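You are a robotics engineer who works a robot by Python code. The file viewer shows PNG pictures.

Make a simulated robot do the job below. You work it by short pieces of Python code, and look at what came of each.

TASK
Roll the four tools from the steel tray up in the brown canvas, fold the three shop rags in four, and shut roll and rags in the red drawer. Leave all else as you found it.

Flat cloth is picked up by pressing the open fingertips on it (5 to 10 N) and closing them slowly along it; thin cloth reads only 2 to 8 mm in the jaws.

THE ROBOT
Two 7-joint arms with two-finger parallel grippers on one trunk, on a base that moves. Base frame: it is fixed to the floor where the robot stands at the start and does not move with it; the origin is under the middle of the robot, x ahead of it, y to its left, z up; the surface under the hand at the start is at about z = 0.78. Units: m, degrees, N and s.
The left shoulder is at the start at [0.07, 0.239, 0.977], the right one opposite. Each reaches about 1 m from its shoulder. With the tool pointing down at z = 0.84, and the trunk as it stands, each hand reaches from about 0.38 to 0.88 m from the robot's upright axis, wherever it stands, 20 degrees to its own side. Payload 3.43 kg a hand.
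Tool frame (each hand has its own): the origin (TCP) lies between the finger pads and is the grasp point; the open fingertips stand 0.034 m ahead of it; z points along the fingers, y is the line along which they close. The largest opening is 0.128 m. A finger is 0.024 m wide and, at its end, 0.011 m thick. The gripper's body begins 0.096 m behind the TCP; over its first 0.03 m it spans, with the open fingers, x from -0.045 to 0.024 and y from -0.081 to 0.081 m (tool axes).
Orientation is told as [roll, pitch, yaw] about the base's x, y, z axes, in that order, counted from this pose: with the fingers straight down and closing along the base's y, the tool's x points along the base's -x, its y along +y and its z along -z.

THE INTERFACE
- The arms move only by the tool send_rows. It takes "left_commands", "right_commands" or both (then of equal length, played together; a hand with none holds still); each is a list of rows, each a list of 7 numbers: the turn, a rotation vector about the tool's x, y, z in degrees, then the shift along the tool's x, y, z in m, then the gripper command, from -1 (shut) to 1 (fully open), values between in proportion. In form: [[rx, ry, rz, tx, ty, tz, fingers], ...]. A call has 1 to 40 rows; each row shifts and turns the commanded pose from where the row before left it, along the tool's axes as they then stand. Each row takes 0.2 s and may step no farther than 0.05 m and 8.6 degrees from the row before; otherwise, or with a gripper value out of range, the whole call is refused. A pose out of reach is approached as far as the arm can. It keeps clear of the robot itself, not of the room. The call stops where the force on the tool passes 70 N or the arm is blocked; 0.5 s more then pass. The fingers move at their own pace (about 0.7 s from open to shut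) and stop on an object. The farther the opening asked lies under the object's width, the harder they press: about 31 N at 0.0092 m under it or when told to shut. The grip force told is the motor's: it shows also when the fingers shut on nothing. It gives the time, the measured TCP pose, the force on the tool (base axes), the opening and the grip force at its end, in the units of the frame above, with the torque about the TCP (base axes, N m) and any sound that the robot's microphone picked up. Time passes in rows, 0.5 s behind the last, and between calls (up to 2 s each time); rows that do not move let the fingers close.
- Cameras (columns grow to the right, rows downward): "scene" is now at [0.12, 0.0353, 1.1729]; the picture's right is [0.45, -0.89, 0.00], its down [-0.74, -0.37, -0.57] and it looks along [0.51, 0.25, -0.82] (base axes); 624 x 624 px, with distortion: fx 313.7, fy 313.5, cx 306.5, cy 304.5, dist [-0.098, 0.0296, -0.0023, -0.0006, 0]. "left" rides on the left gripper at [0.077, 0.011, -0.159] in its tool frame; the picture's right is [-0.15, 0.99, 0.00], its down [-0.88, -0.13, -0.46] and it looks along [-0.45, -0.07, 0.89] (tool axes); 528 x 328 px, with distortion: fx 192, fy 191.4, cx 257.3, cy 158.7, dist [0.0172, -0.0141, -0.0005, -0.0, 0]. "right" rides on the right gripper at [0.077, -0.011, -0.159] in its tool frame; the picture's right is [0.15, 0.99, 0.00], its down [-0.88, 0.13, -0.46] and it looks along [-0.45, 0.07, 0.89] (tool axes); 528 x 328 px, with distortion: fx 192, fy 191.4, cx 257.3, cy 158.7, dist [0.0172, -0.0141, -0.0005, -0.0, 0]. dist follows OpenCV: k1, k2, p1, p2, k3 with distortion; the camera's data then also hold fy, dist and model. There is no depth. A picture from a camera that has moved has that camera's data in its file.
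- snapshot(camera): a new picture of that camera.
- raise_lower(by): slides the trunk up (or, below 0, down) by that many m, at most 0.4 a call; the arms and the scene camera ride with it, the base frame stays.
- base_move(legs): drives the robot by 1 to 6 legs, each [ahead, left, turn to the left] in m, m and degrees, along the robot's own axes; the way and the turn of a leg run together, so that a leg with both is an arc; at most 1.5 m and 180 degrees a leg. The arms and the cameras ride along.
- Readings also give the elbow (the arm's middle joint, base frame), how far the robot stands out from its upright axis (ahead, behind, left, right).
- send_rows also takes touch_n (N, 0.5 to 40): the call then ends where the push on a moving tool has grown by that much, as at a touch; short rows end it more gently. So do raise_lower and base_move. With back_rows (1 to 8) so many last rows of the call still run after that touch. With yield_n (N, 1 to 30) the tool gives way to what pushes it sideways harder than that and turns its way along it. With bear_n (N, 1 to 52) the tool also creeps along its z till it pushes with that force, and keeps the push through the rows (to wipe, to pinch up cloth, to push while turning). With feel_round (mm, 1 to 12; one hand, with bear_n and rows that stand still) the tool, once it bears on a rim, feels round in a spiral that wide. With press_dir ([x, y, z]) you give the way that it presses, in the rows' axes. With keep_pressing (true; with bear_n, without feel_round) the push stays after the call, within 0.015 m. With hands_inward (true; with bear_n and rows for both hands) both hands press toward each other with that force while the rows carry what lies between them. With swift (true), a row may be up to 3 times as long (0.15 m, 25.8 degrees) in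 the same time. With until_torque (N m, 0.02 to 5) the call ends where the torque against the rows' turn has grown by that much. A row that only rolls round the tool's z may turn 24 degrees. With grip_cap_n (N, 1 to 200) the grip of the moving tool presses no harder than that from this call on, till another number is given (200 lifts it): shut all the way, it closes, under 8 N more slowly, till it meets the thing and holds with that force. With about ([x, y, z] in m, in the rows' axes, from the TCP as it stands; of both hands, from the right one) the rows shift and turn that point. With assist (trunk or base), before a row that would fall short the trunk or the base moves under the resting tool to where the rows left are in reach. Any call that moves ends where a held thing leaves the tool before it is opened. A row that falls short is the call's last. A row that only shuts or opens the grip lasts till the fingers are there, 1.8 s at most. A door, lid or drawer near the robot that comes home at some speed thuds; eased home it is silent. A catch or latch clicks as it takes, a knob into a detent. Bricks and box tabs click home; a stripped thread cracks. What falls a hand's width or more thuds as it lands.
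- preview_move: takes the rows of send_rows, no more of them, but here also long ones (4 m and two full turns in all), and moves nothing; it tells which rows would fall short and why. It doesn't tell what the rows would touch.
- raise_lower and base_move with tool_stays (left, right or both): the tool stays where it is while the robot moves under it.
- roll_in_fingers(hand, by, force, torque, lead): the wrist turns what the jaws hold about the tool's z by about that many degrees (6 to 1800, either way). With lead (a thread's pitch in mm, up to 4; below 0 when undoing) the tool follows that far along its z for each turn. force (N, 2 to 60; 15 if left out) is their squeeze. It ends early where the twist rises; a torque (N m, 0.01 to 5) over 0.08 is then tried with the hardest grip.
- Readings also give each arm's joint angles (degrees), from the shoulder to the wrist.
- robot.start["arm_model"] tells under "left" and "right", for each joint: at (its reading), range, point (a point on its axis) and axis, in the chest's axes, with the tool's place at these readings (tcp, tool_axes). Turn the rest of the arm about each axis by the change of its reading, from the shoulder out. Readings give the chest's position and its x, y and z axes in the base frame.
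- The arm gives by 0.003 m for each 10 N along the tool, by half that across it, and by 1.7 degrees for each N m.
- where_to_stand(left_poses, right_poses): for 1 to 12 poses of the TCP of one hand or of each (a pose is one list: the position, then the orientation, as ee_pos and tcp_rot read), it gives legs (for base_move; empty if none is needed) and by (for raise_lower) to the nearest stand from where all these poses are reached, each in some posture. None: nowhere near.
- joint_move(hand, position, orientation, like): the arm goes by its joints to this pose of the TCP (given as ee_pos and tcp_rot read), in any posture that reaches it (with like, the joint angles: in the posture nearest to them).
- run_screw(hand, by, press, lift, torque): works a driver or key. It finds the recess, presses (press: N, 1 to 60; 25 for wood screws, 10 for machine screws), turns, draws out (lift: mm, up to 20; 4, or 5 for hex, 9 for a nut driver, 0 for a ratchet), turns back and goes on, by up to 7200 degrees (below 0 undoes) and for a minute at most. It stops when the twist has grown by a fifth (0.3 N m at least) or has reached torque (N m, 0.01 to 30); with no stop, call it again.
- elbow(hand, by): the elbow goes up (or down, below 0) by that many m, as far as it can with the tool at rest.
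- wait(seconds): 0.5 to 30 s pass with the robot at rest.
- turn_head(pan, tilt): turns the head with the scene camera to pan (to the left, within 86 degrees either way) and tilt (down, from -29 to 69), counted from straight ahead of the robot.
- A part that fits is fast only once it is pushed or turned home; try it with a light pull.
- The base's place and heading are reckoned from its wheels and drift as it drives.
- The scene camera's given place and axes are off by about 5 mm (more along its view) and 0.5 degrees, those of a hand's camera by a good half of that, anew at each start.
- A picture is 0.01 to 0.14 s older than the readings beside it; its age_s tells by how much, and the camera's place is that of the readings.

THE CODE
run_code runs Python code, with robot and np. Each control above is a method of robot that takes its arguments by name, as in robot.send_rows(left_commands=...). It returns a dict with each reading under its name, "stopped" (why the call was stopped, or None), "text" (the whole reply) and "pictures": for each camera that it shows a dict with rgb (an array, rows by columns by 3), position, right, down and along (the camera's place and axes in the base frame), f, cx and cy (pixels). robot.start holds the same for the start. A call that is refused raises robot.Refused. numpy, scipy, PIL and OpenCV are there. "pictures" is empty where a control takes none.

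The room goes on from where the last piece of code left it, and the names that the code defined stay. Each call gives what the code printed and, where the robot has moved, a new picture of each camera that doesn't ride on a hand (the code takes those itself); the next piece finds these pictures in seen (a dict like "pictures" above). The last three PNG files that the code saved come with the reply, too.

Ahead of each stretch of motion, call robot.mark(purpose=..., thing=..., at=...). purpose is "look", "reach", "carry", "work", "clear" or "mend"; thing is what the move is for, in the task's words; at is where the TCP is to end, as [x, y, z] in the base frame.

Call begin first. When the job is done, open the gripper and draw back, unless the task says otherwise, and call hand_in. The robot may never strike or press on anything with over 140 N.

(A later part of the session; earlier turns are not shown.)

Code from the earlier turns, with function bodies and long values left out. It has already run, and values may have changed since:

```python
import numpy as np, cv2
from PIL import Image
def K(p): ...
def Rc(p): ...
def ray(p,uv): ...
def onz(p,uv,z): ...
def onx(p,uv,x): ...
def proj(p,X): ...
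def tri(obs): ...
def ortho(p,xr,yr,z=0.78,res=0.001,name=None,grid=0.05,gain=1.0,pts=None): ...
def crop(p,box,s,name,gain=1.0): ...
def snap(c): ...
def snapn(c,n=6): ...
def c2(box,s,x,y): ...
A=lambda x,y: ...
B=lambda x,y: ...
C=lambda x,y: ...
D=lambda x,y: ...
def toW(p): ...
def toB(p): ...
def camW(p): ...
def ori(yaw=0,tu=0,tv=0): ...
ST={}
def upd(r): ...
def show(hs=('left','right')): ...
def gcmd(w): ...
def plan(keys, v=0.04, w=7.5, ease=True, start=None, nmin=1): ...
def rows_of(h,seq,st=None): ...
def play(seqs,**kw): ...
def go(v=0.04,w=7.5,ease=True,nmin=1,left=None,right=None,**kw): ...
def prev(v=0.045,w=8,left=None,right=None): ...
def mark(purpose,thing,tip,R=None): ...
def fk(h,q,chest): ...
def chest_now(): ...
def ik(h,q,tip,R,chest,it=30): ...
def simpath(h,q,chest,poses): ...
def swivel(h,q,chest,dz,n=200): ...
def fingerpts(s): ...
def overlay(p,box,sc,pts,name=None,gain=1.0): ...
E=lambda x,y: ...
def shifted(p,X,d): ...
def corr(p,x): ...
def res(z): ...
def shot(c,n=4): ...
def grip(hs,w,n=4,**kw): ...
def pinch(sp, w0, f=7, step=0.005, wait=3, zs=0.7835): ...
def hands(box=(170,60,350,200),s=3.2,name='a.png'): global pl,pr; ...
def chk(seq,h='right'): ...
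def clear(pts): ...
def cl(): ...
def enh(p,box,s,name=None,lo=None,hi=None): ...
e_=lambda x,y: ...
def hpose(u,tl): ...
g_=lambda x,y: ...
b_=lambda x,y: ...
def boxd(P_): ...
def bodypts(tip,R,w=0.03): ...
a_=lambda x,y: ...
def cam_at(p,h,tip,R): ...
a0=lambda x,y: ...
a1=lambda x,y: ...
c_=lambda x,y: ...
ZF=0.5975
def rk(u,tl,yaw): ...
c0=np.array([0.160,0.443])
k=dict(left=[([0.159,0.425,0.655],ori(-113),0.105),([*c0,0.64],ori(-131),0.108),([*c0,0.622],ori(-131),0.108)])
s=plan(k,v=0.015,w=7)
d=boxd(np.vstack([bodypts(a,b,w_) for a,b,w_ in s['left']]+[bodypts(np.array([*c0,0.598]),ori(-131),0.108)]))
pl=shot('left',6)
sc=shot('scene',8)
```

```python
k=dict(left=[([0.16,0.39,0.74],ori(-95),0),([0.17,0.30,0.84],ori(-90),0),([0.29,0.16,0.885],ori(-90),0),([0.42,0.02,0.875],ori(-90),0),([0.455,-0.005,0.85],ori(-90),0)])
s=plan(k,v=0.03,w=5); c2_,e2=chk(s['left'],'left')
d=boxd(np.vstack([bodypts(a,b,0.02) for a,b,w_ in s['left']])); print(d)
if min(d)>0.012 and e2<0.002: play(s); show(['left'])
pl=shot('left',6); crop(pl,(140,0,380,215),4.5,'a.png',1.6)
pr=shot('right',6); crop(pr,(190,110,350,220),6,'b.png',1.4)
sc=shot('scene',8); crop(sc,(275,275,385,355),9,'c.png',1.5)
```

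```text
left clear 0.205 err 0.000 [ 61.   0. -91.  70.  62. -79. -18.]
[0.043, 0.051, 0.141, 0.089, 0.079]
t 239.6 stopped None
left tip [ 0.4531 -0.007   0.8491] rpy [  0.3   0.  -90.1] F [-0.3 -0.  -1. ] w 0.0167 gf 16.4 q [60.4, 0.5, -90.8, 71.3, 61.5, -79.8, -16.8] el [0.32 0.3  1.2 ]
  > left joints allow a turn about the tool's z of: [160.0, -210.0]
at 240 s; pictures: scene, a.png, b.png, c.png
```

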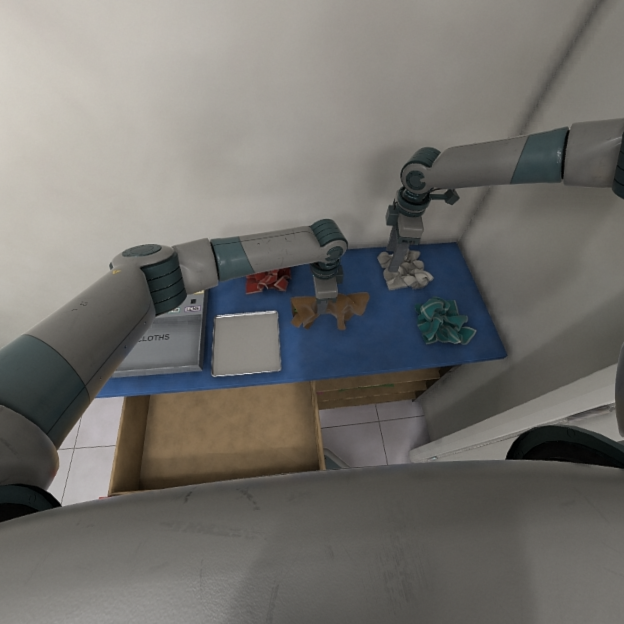

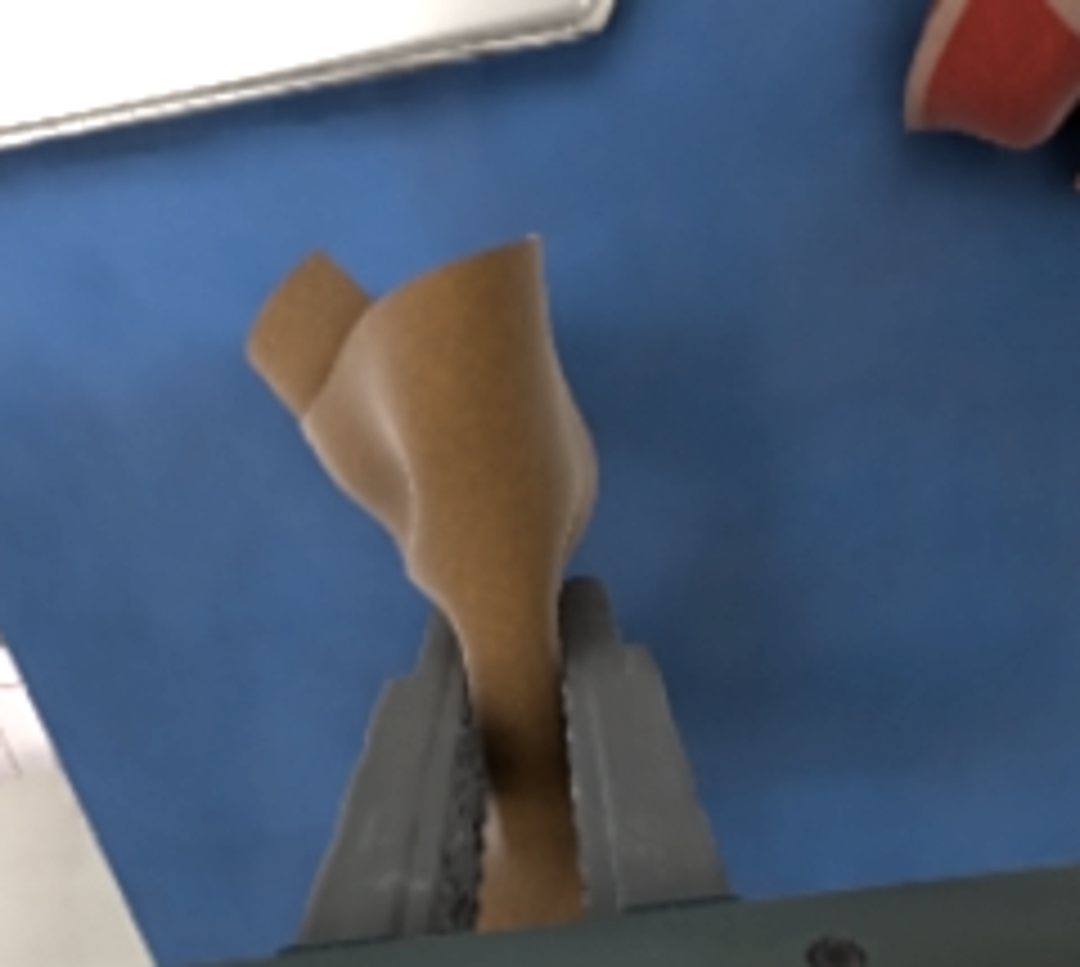

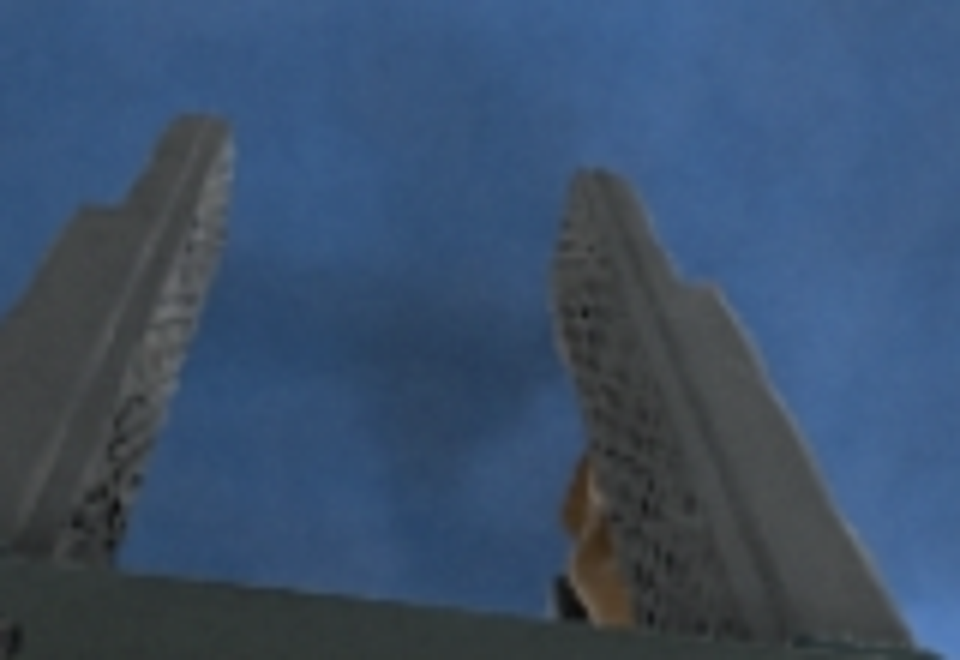

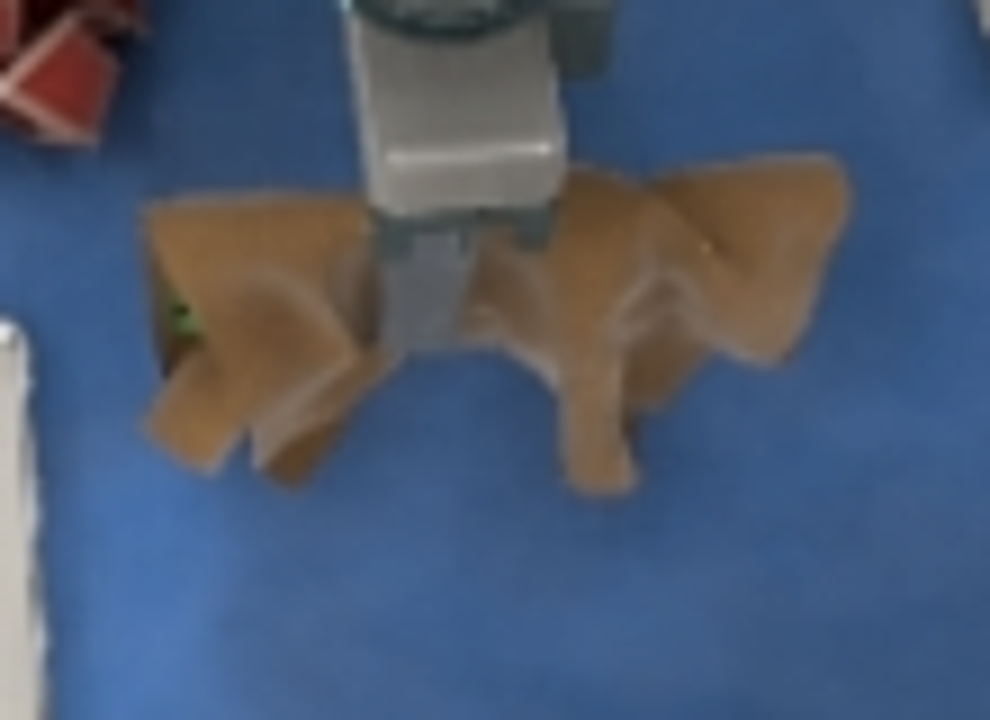

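```python
go(left=[([0.475,-0.007,0.825],ori(-90,3),0),([0.503,-0.007,0.797],ori(-90,5),0)],v=0.014)
go(left=[([0.505,-0.007,0.781],None,0)],v=0.005,ease=False,touch_n=3); show(['left'])
t=ST['left']['tip']
mark('mend','outer corners of the canvas',[0.43,0.06,0.87])
play({'left':[(t+[0,0,0.001],ST['left']['R'],w_) for w_ in(0.022,0.032,0.042,0.052,0.06)]},grip_cap_n=200)
k=dict(left=[([0.505,-0.005,0.86],ori(-90,3),0.065),([0.46,0.06,0.95],ori(-70),0.07),([0.43,0.09,0.99],ori(-50),0.07)],
       right=[([0.51,-0.19,0.96],ori(75),0.06),([0.48,-0.16,0.99],ori(60),0.07),([0.45,-0.14,1.0],ori(50),0.07)])
s=plan(k,v=0.035); c,e=chk(s['right']); c2_,e2=chk(s['left'],'left')
if c>0.02 and e2<0.002:
    play(s); upd(robot.raise_lower(by=-0.13)); show(); cl()
pl=shot('left',6); pr=shot('right',6); sc=shot('scene',8)
ortho(pl,(0.36,0.60),(-0.19,0.13),z=0.79,res=0.0003,grid=0.02,gain=1.6,name='a.png')
ortho(pr,(0.36,0.60),(-0.19,0.13),z=0.79,res=0.0003,grid=0.02,gain=1.5,name='b.png')
crop(sc,(275,245,395,325),9,'c.png',1.5)
```

```text
t 243.2 stopped stopped in row 4 (left hand): the force on the tool changed by as much as was asked; the commanded pose now lies on the row's line, as far along as the tool got
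left tip [ 0.5047 -0.0066  0.7843] rpy [  4.8   0.2 -90. ] F [-0.9  0.4  0.5] w 0.0167 gf 16.7 q [57.0, -4.9, -91.7, 53.1, 57.1, -69.7, -25.8] el [0.31 0.26 1.18]
  > left joints allow a turn about the tool's z of: [150.0, -220.0]
  > stopped in row 4 (left hand): the force on the tool changed by as much as was asked; the commanded pose now lies on the row's line, as far along as the tool got
right clear 0.056 err 0.000 [  96.   40. -121.  107.   86.  -63.   18.]
left clear 0.169 err 0.000 [ 64.  16. -78.  99.  66. -97.  29.]
t 249.3 stopped None
left tip [0.4289 0.0913 0.8602] rpy [  0.3  -0.2 -50.1] F [ 0.1 -0.1  0.2] w 0.0707 gf 0.0 q [64.4, 15.9, -78.7, 99.9, 65.7, -97.5, 29.4] el [0.33 0.42 1.1 ]
right tip [ 0.4498 -0.1396  0.8702] rpy [-0.2 -0.1 50.1] F [0.3 0.2 0.6] w 0.0699 gf 0.2 q [96.1, 40.0, -120.8, 107.9, 85.6, -62.9, 18.0] el [ 0.3 -0.4  1.3]
clear now 0.054 stands out [0.63, 0.3, 0.39, 0.58] chest [-0.1121  0.0869  1.2773]
at 249 s; pictures: scene, a.png, b.png, c.png
```

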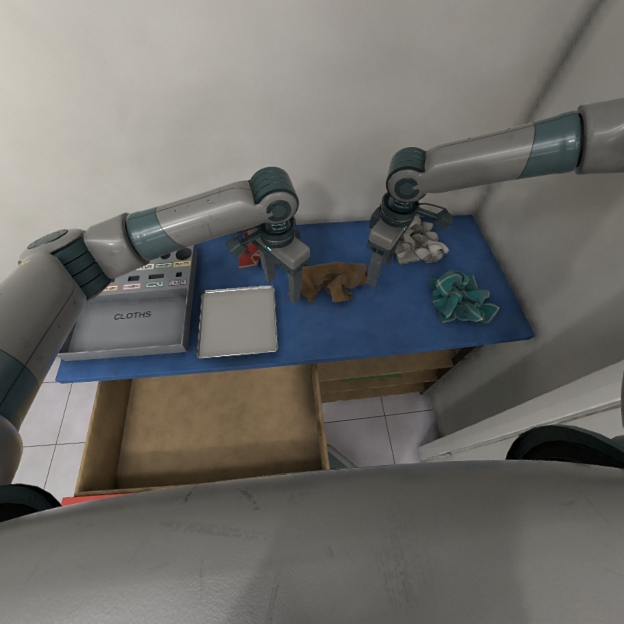

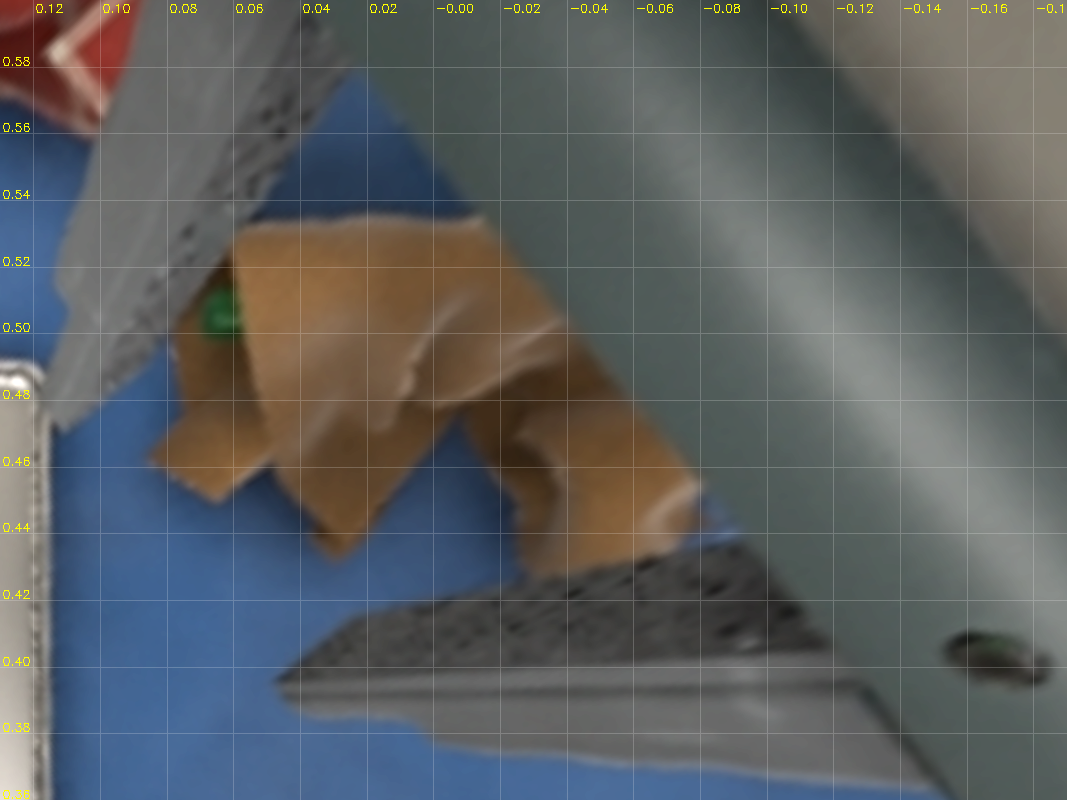

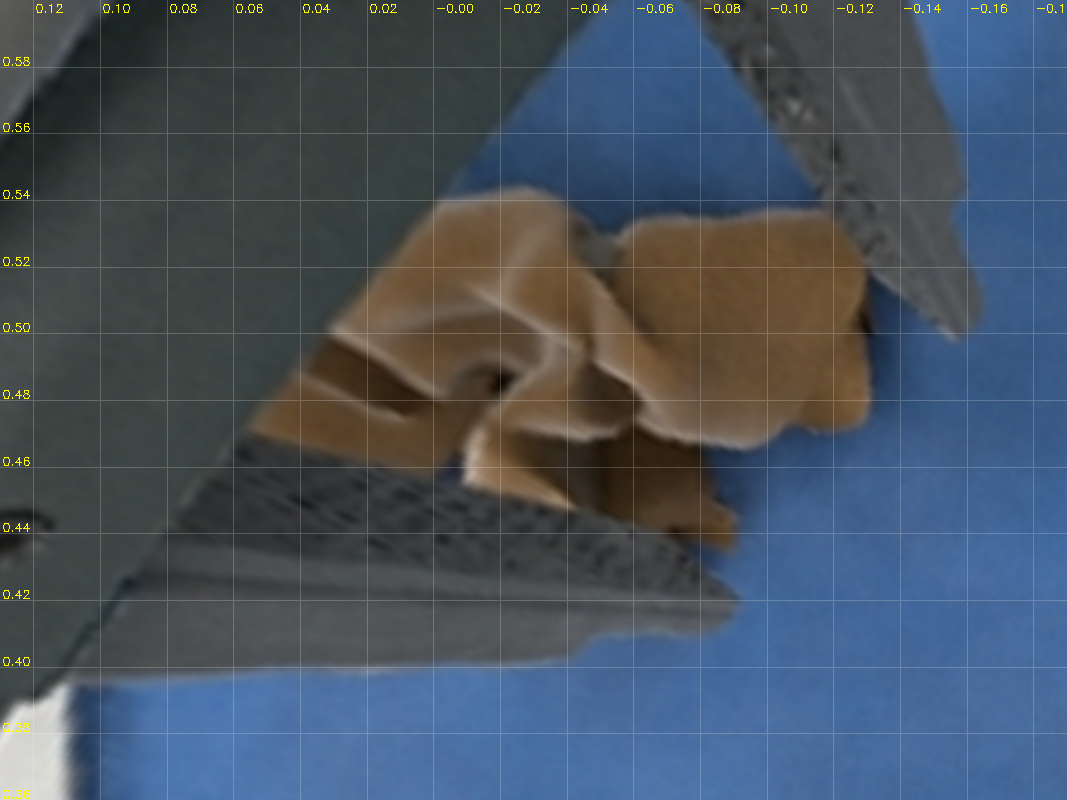

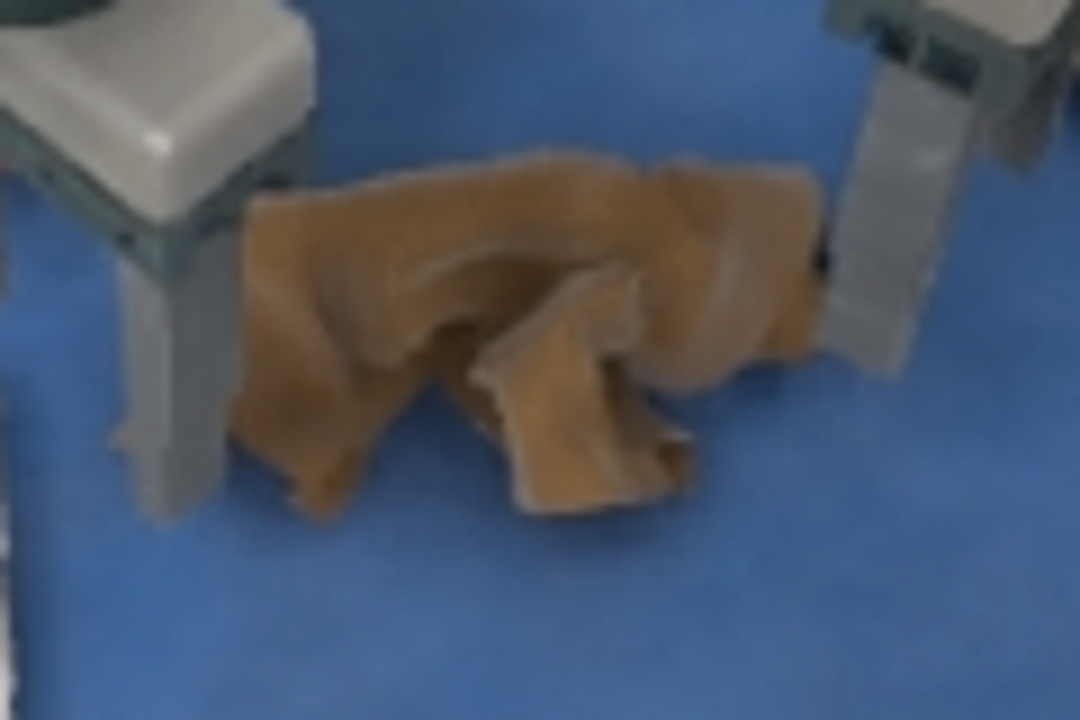

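```python
mark('mend','right outer corner of the canvas',[0.44,-0.085,0.783])
k=dict(right=[([0.44,-0.10,0.85],ori(75),0.07),([0.438,-0.09,0.835],ori(85),0.07)],left=[([0.43,0.095,0.855],ori(-35),0.066),([0.432,0.085,0.85],ori(-25),0.06)])
go(v=0.025,**k); show()
pr=shot('right',8); pl=shot('left',8)
crop(pr,(205,110,325,215),9,'a.png',1.6); crop(pl,(130,100,270,215),8,'b.png',1.6)
ortho(pr,(0.39,0.55),(-0.15,0.05),z=0.785,res=0.0002,grid=0.02,gain=1.6,name='c.png')
```

```text
t 251.1 stopped None
left tip [0.4314 0.085  0.8494] rpy [ -0.1   0.3 -25.2] F [-0.1 -0.2  0.2] w 0.0616 gf 0.1 q [60.9, 14.3, -75.5, 97.5, 62.7, -99.3, 51.8] el [0.32 0.41 1.08]
right tip [ 0.4384 -0.0905  0.8349] rpy [ 0.3  0.  84.9] F [0.1 0.5 0.4] w 0.0699 gf 0.1 q [92.2, 33.5, -121.6, 106.7, 82.5, -60.5, -9.9] el [ 0.33 -0.36  1.28]
  > left joints allow a turn about the tool's z of: [230.0, -130.0]
  > right joints allow a turn about the tool's z of: [180.0, -160.0]
at 251 s; pictures: scene, a.png, b.png, c.png
```

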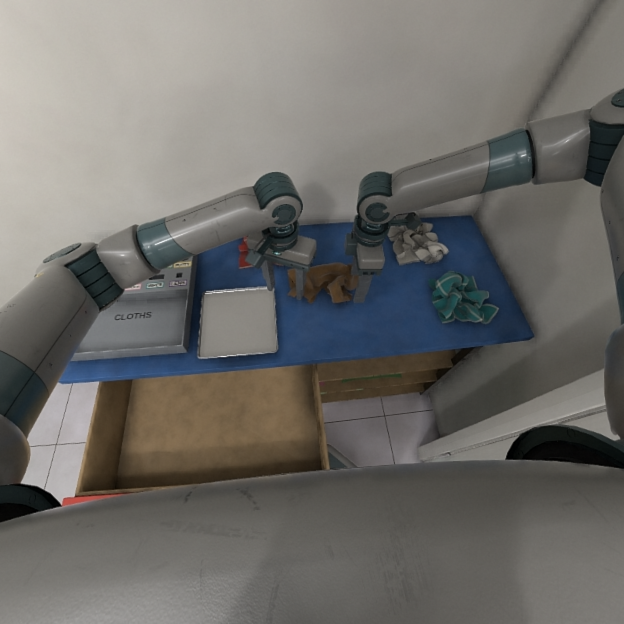

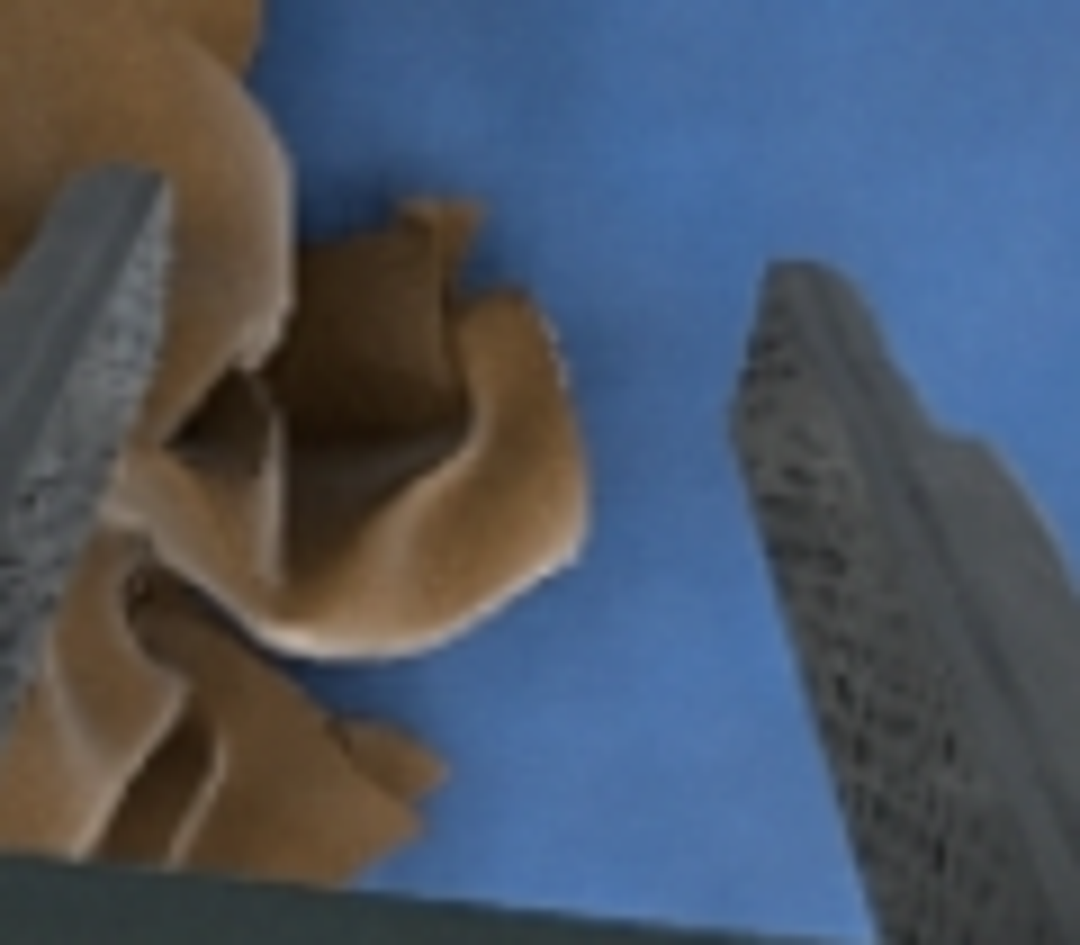

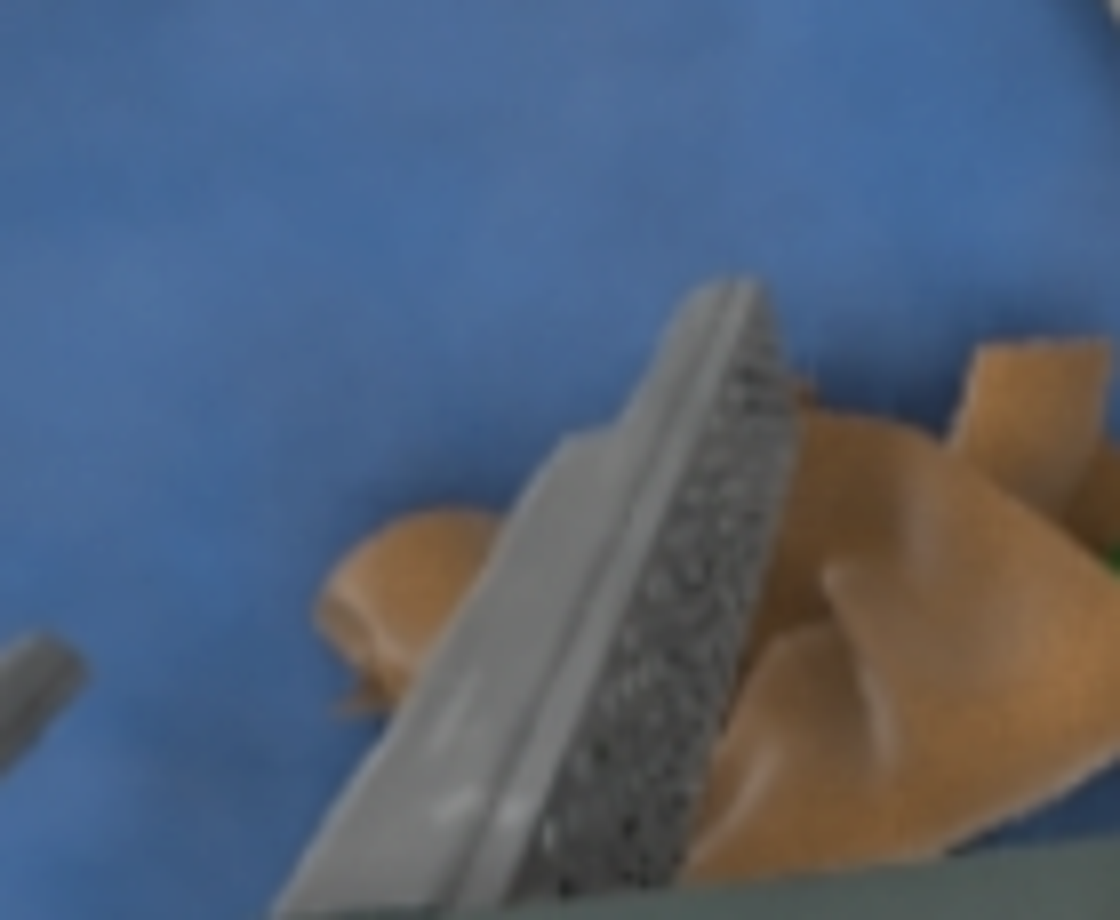

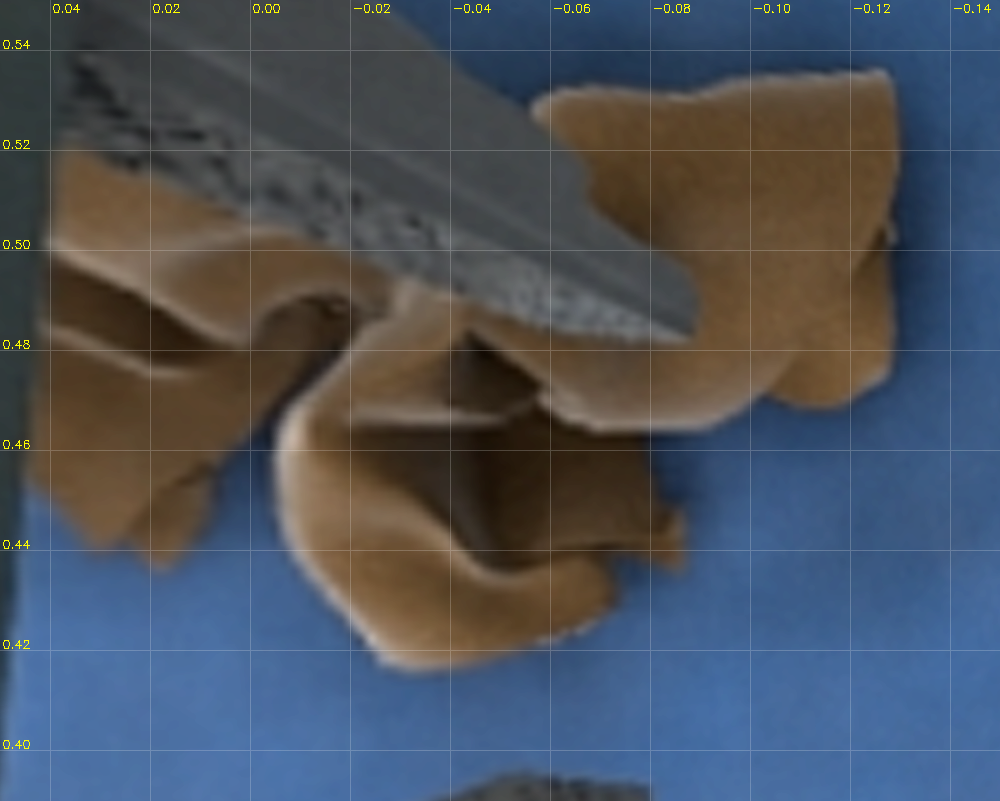

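```python
show(['left','right'])
ps=shot('scene',4)
crop(ps,(0,0,624,624),1.5,'a.png',1.0)
hands((100,40,428,328),3,'b.png')
```

```text
t 251.1 stopped None
left tip [0.4314 0.085  0.8494] rpy [ -0.1   0.3 -25.2] F [-0.1 -0.2  0.2] w 0.0616 gf 0.1 q [60.9, 14.3, -75.5, 97.5, 62.7, -99.3, 51.8] el [0.32 0.41 1.08]
right tip [ 0.4384 -0.0905  0.8349] rpy [ 0.3  0.  84.9] F [0.1 0.5 0.4] w 0.0699 gf 0.1 q [92.2, 33.5, -121.6, 106.7, 82.5, -60.5, -9.9] el [ 0.33 -0.36  1.28]
  > left joints allow a turn about the tool's z of: [230.0, -130.0]
  > right joints allow a turn about the tool's z of: [180.0, -160.0]
at 251 s; pictures: a.png, b.png
```

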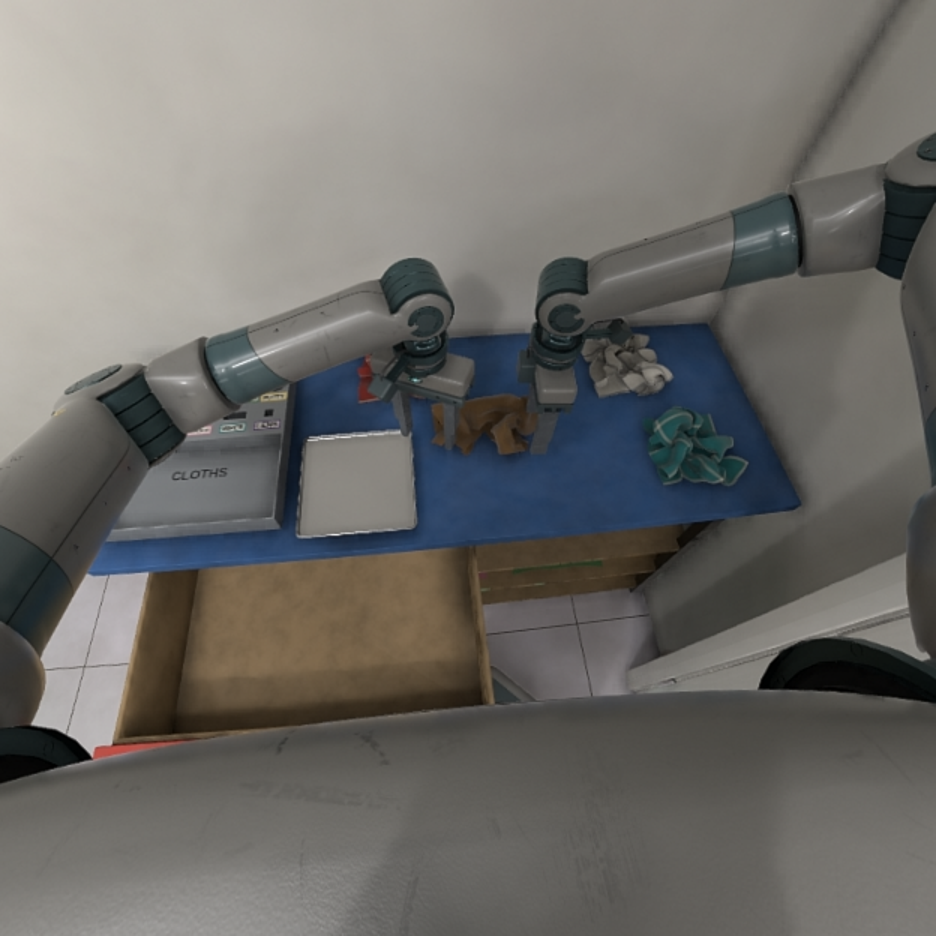

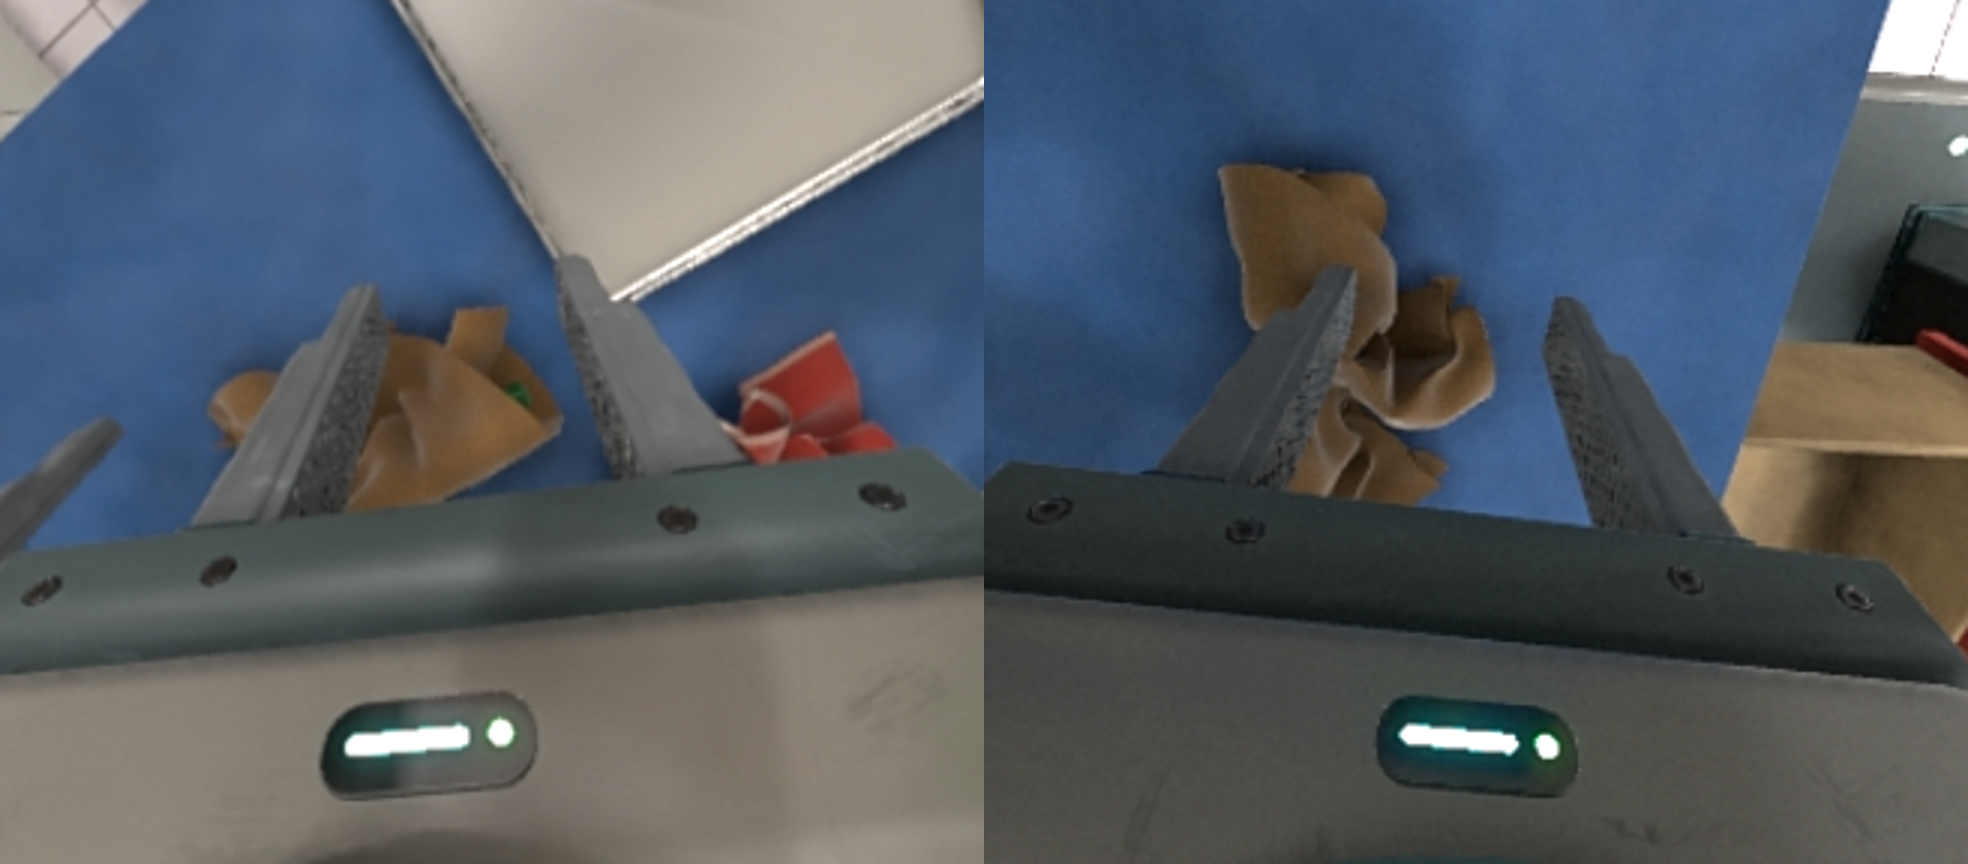

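```python
ims=[ortho(p,(0.39,0.57),(-0.16,0.11),z=0.784,res=0.0004,grid=0.02,gain=1.5) for p in (ps,pl,pr)]
Image.fromarray(np.vstack(ims)).save('a.png')
crop(ps,(270,245,380,320),10,'b.png',1.6)
```

```text
at 251 s; pictures: a.png, b.png
```

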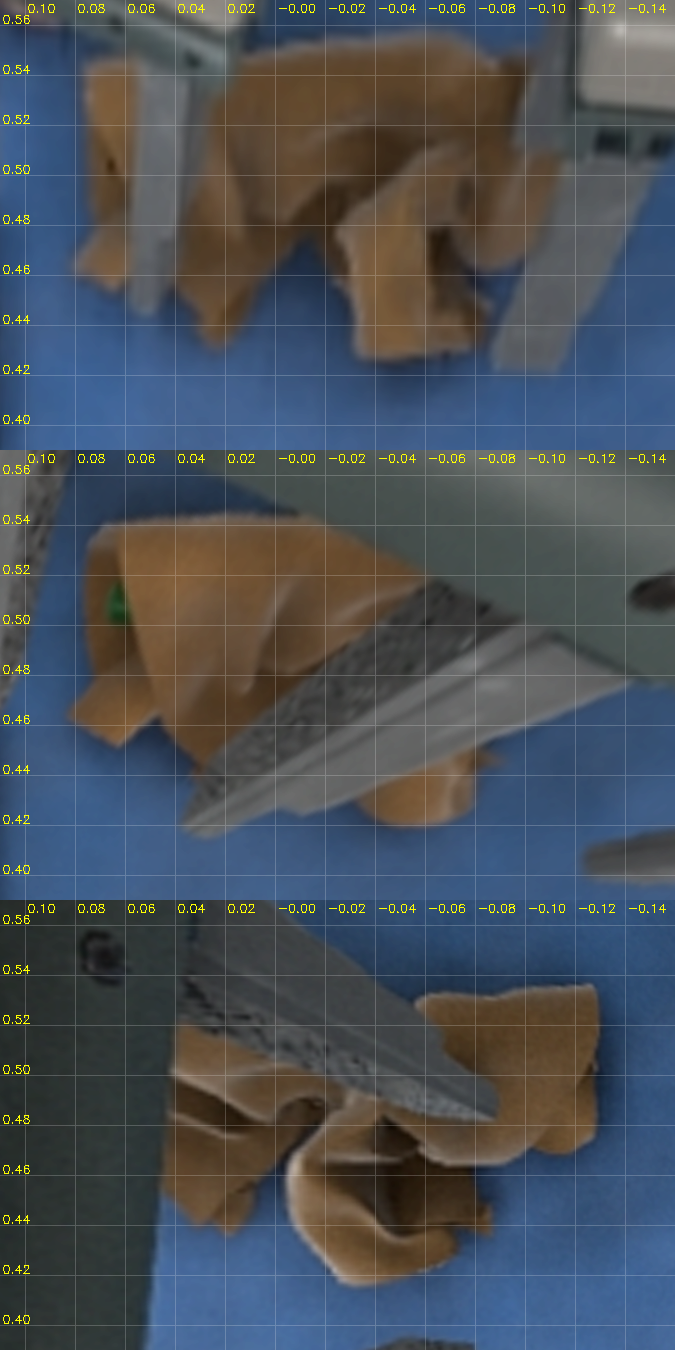

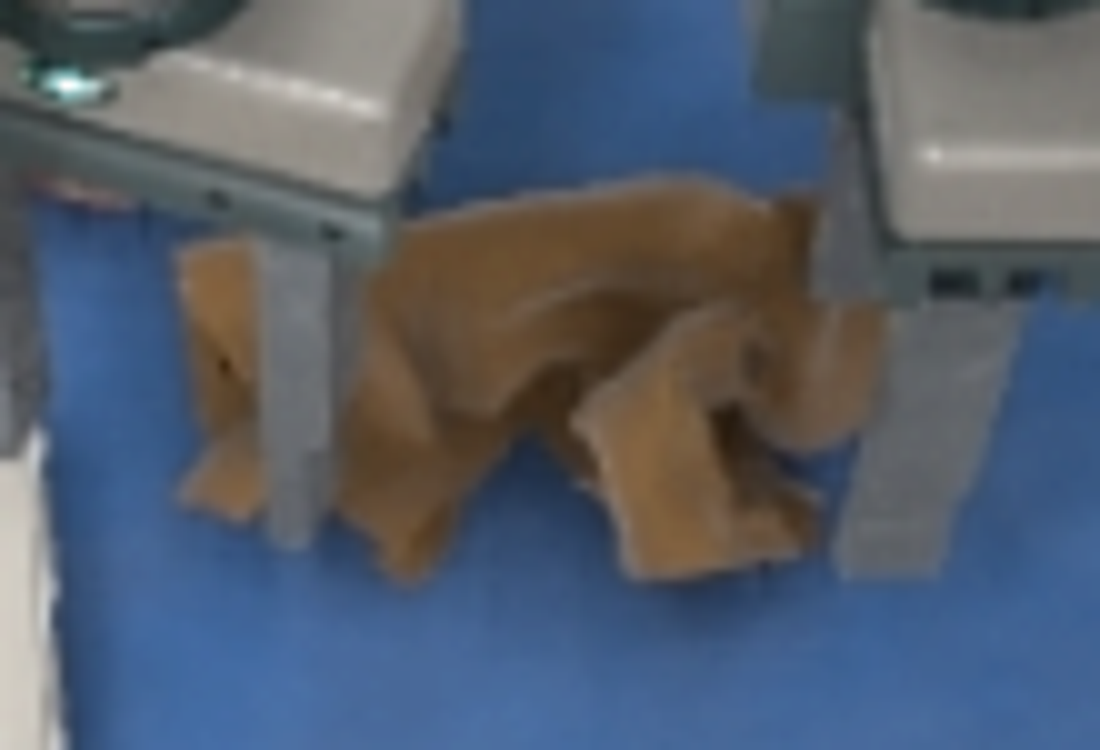

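```python
pr=shot('right',8)
crop(pr,(190,100,290,210),10,'a.png',1.8)
```

```text
at 251 s; pictures: a.png
```

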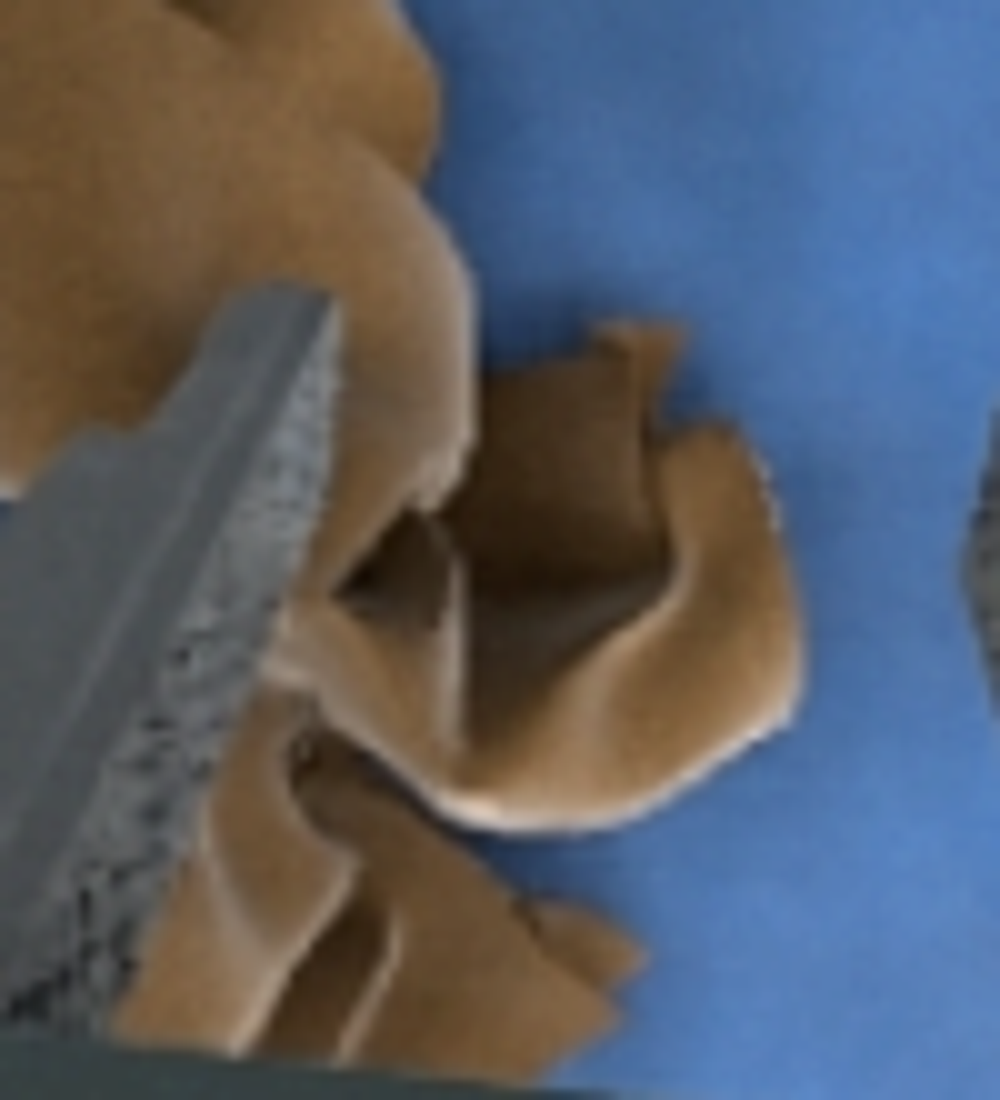

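```python
R=ori(90)
c=(0.4385,-0.0815)
mark('mend','brown canvas',[c[0],c[1],0.782],R)
sq=plan({'right':[([c[0],c[1],0.812],R,0.036),([c[0],c[1],0.797],R,0.036)]},v=0.02)
chk(sq['right']); play(sq)
pinch({'right':(c,R,0)},0.036,f=7,step=0.007,wait=2)
pr=shot('right'); crop(pr,(170,70,330,210),6,'a.png',1.6)
```

```text
right clear 0.096 err 0.000 [  88.   31. -123.  103.   80.  -58.  -14.]
t 256.3 stopped None
right tip [ 0.4393 -0.0808  0.7811] rpy [-0.4  0.  90.2] F [ 0.1 -0.5  7.3] w 0.0023 gf 31.4 q [87.6, 30.5, -123.6, 102.7, 78.1, -56.6, -13.3] el [ 0.34 -0.34  1.24]
  > right joints allow a turn about the tool's z of: [190.0, -160.0]
at 256 s; pictures: scene, a.png
```

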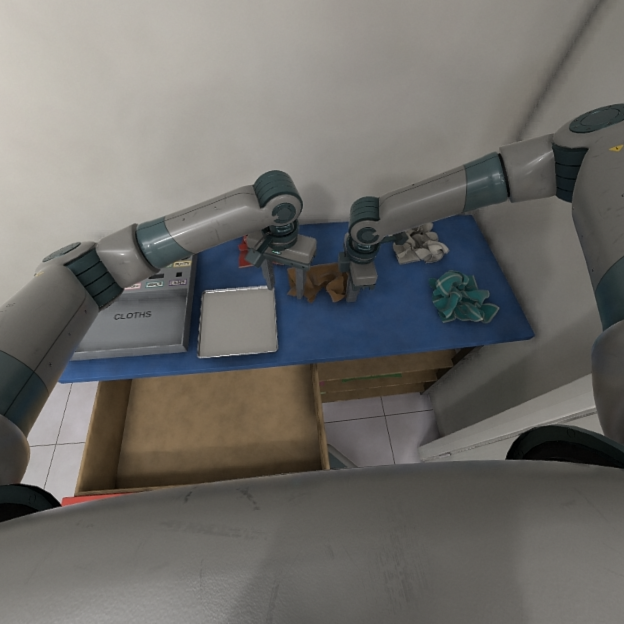

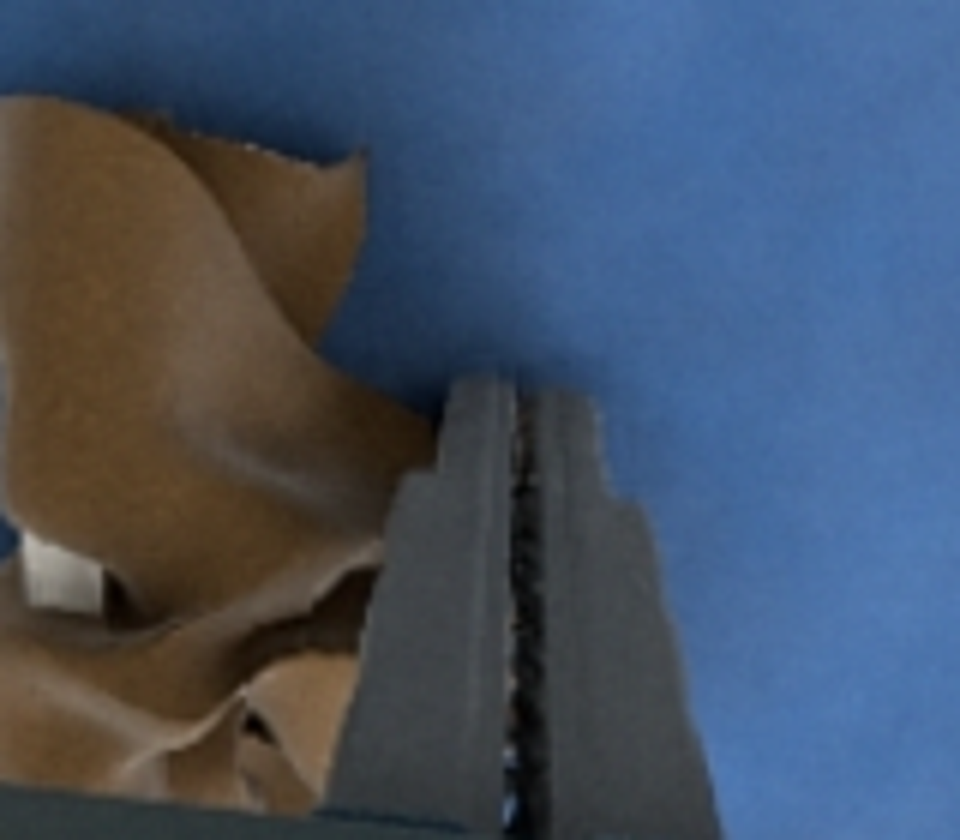

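```python
mark('mend','brown canvas',[0.435,-0.135,0.825],R)
sq=plan({'right':[([0.439,-0.088,0.805],R,0),([0.435,-0.135,0.825],R,0)]},v=0.02)
chk(sq['right']); play(sq); show(['right'])
ps=shot('scene'); crop(ps,(270,235,400,325),8,'a.png',1.6)
hands((150,50,370,230),4,'b.png')
```

```text
right clear 0.064 err 0.000 [  92.   38. -123.  107.   81.  -59.  -19.]
t 258.1 stopped None
right tip [ 0.434  -0.135   0.8224] rpy [ 0.4 -0.1 89.7] F [-0.4  0.4 -0.1] w 0.0023 gf 30.9 q [92.4, 38.3, -124.0, 107.3, 81.5, -58.5, -18.6] el [ 0.31 -0.39  1.28]
  > right joints allow a turn about the tool's z of: [190.0, -150.0]
at 258 s; pictures: scene, a.png, b.png
```

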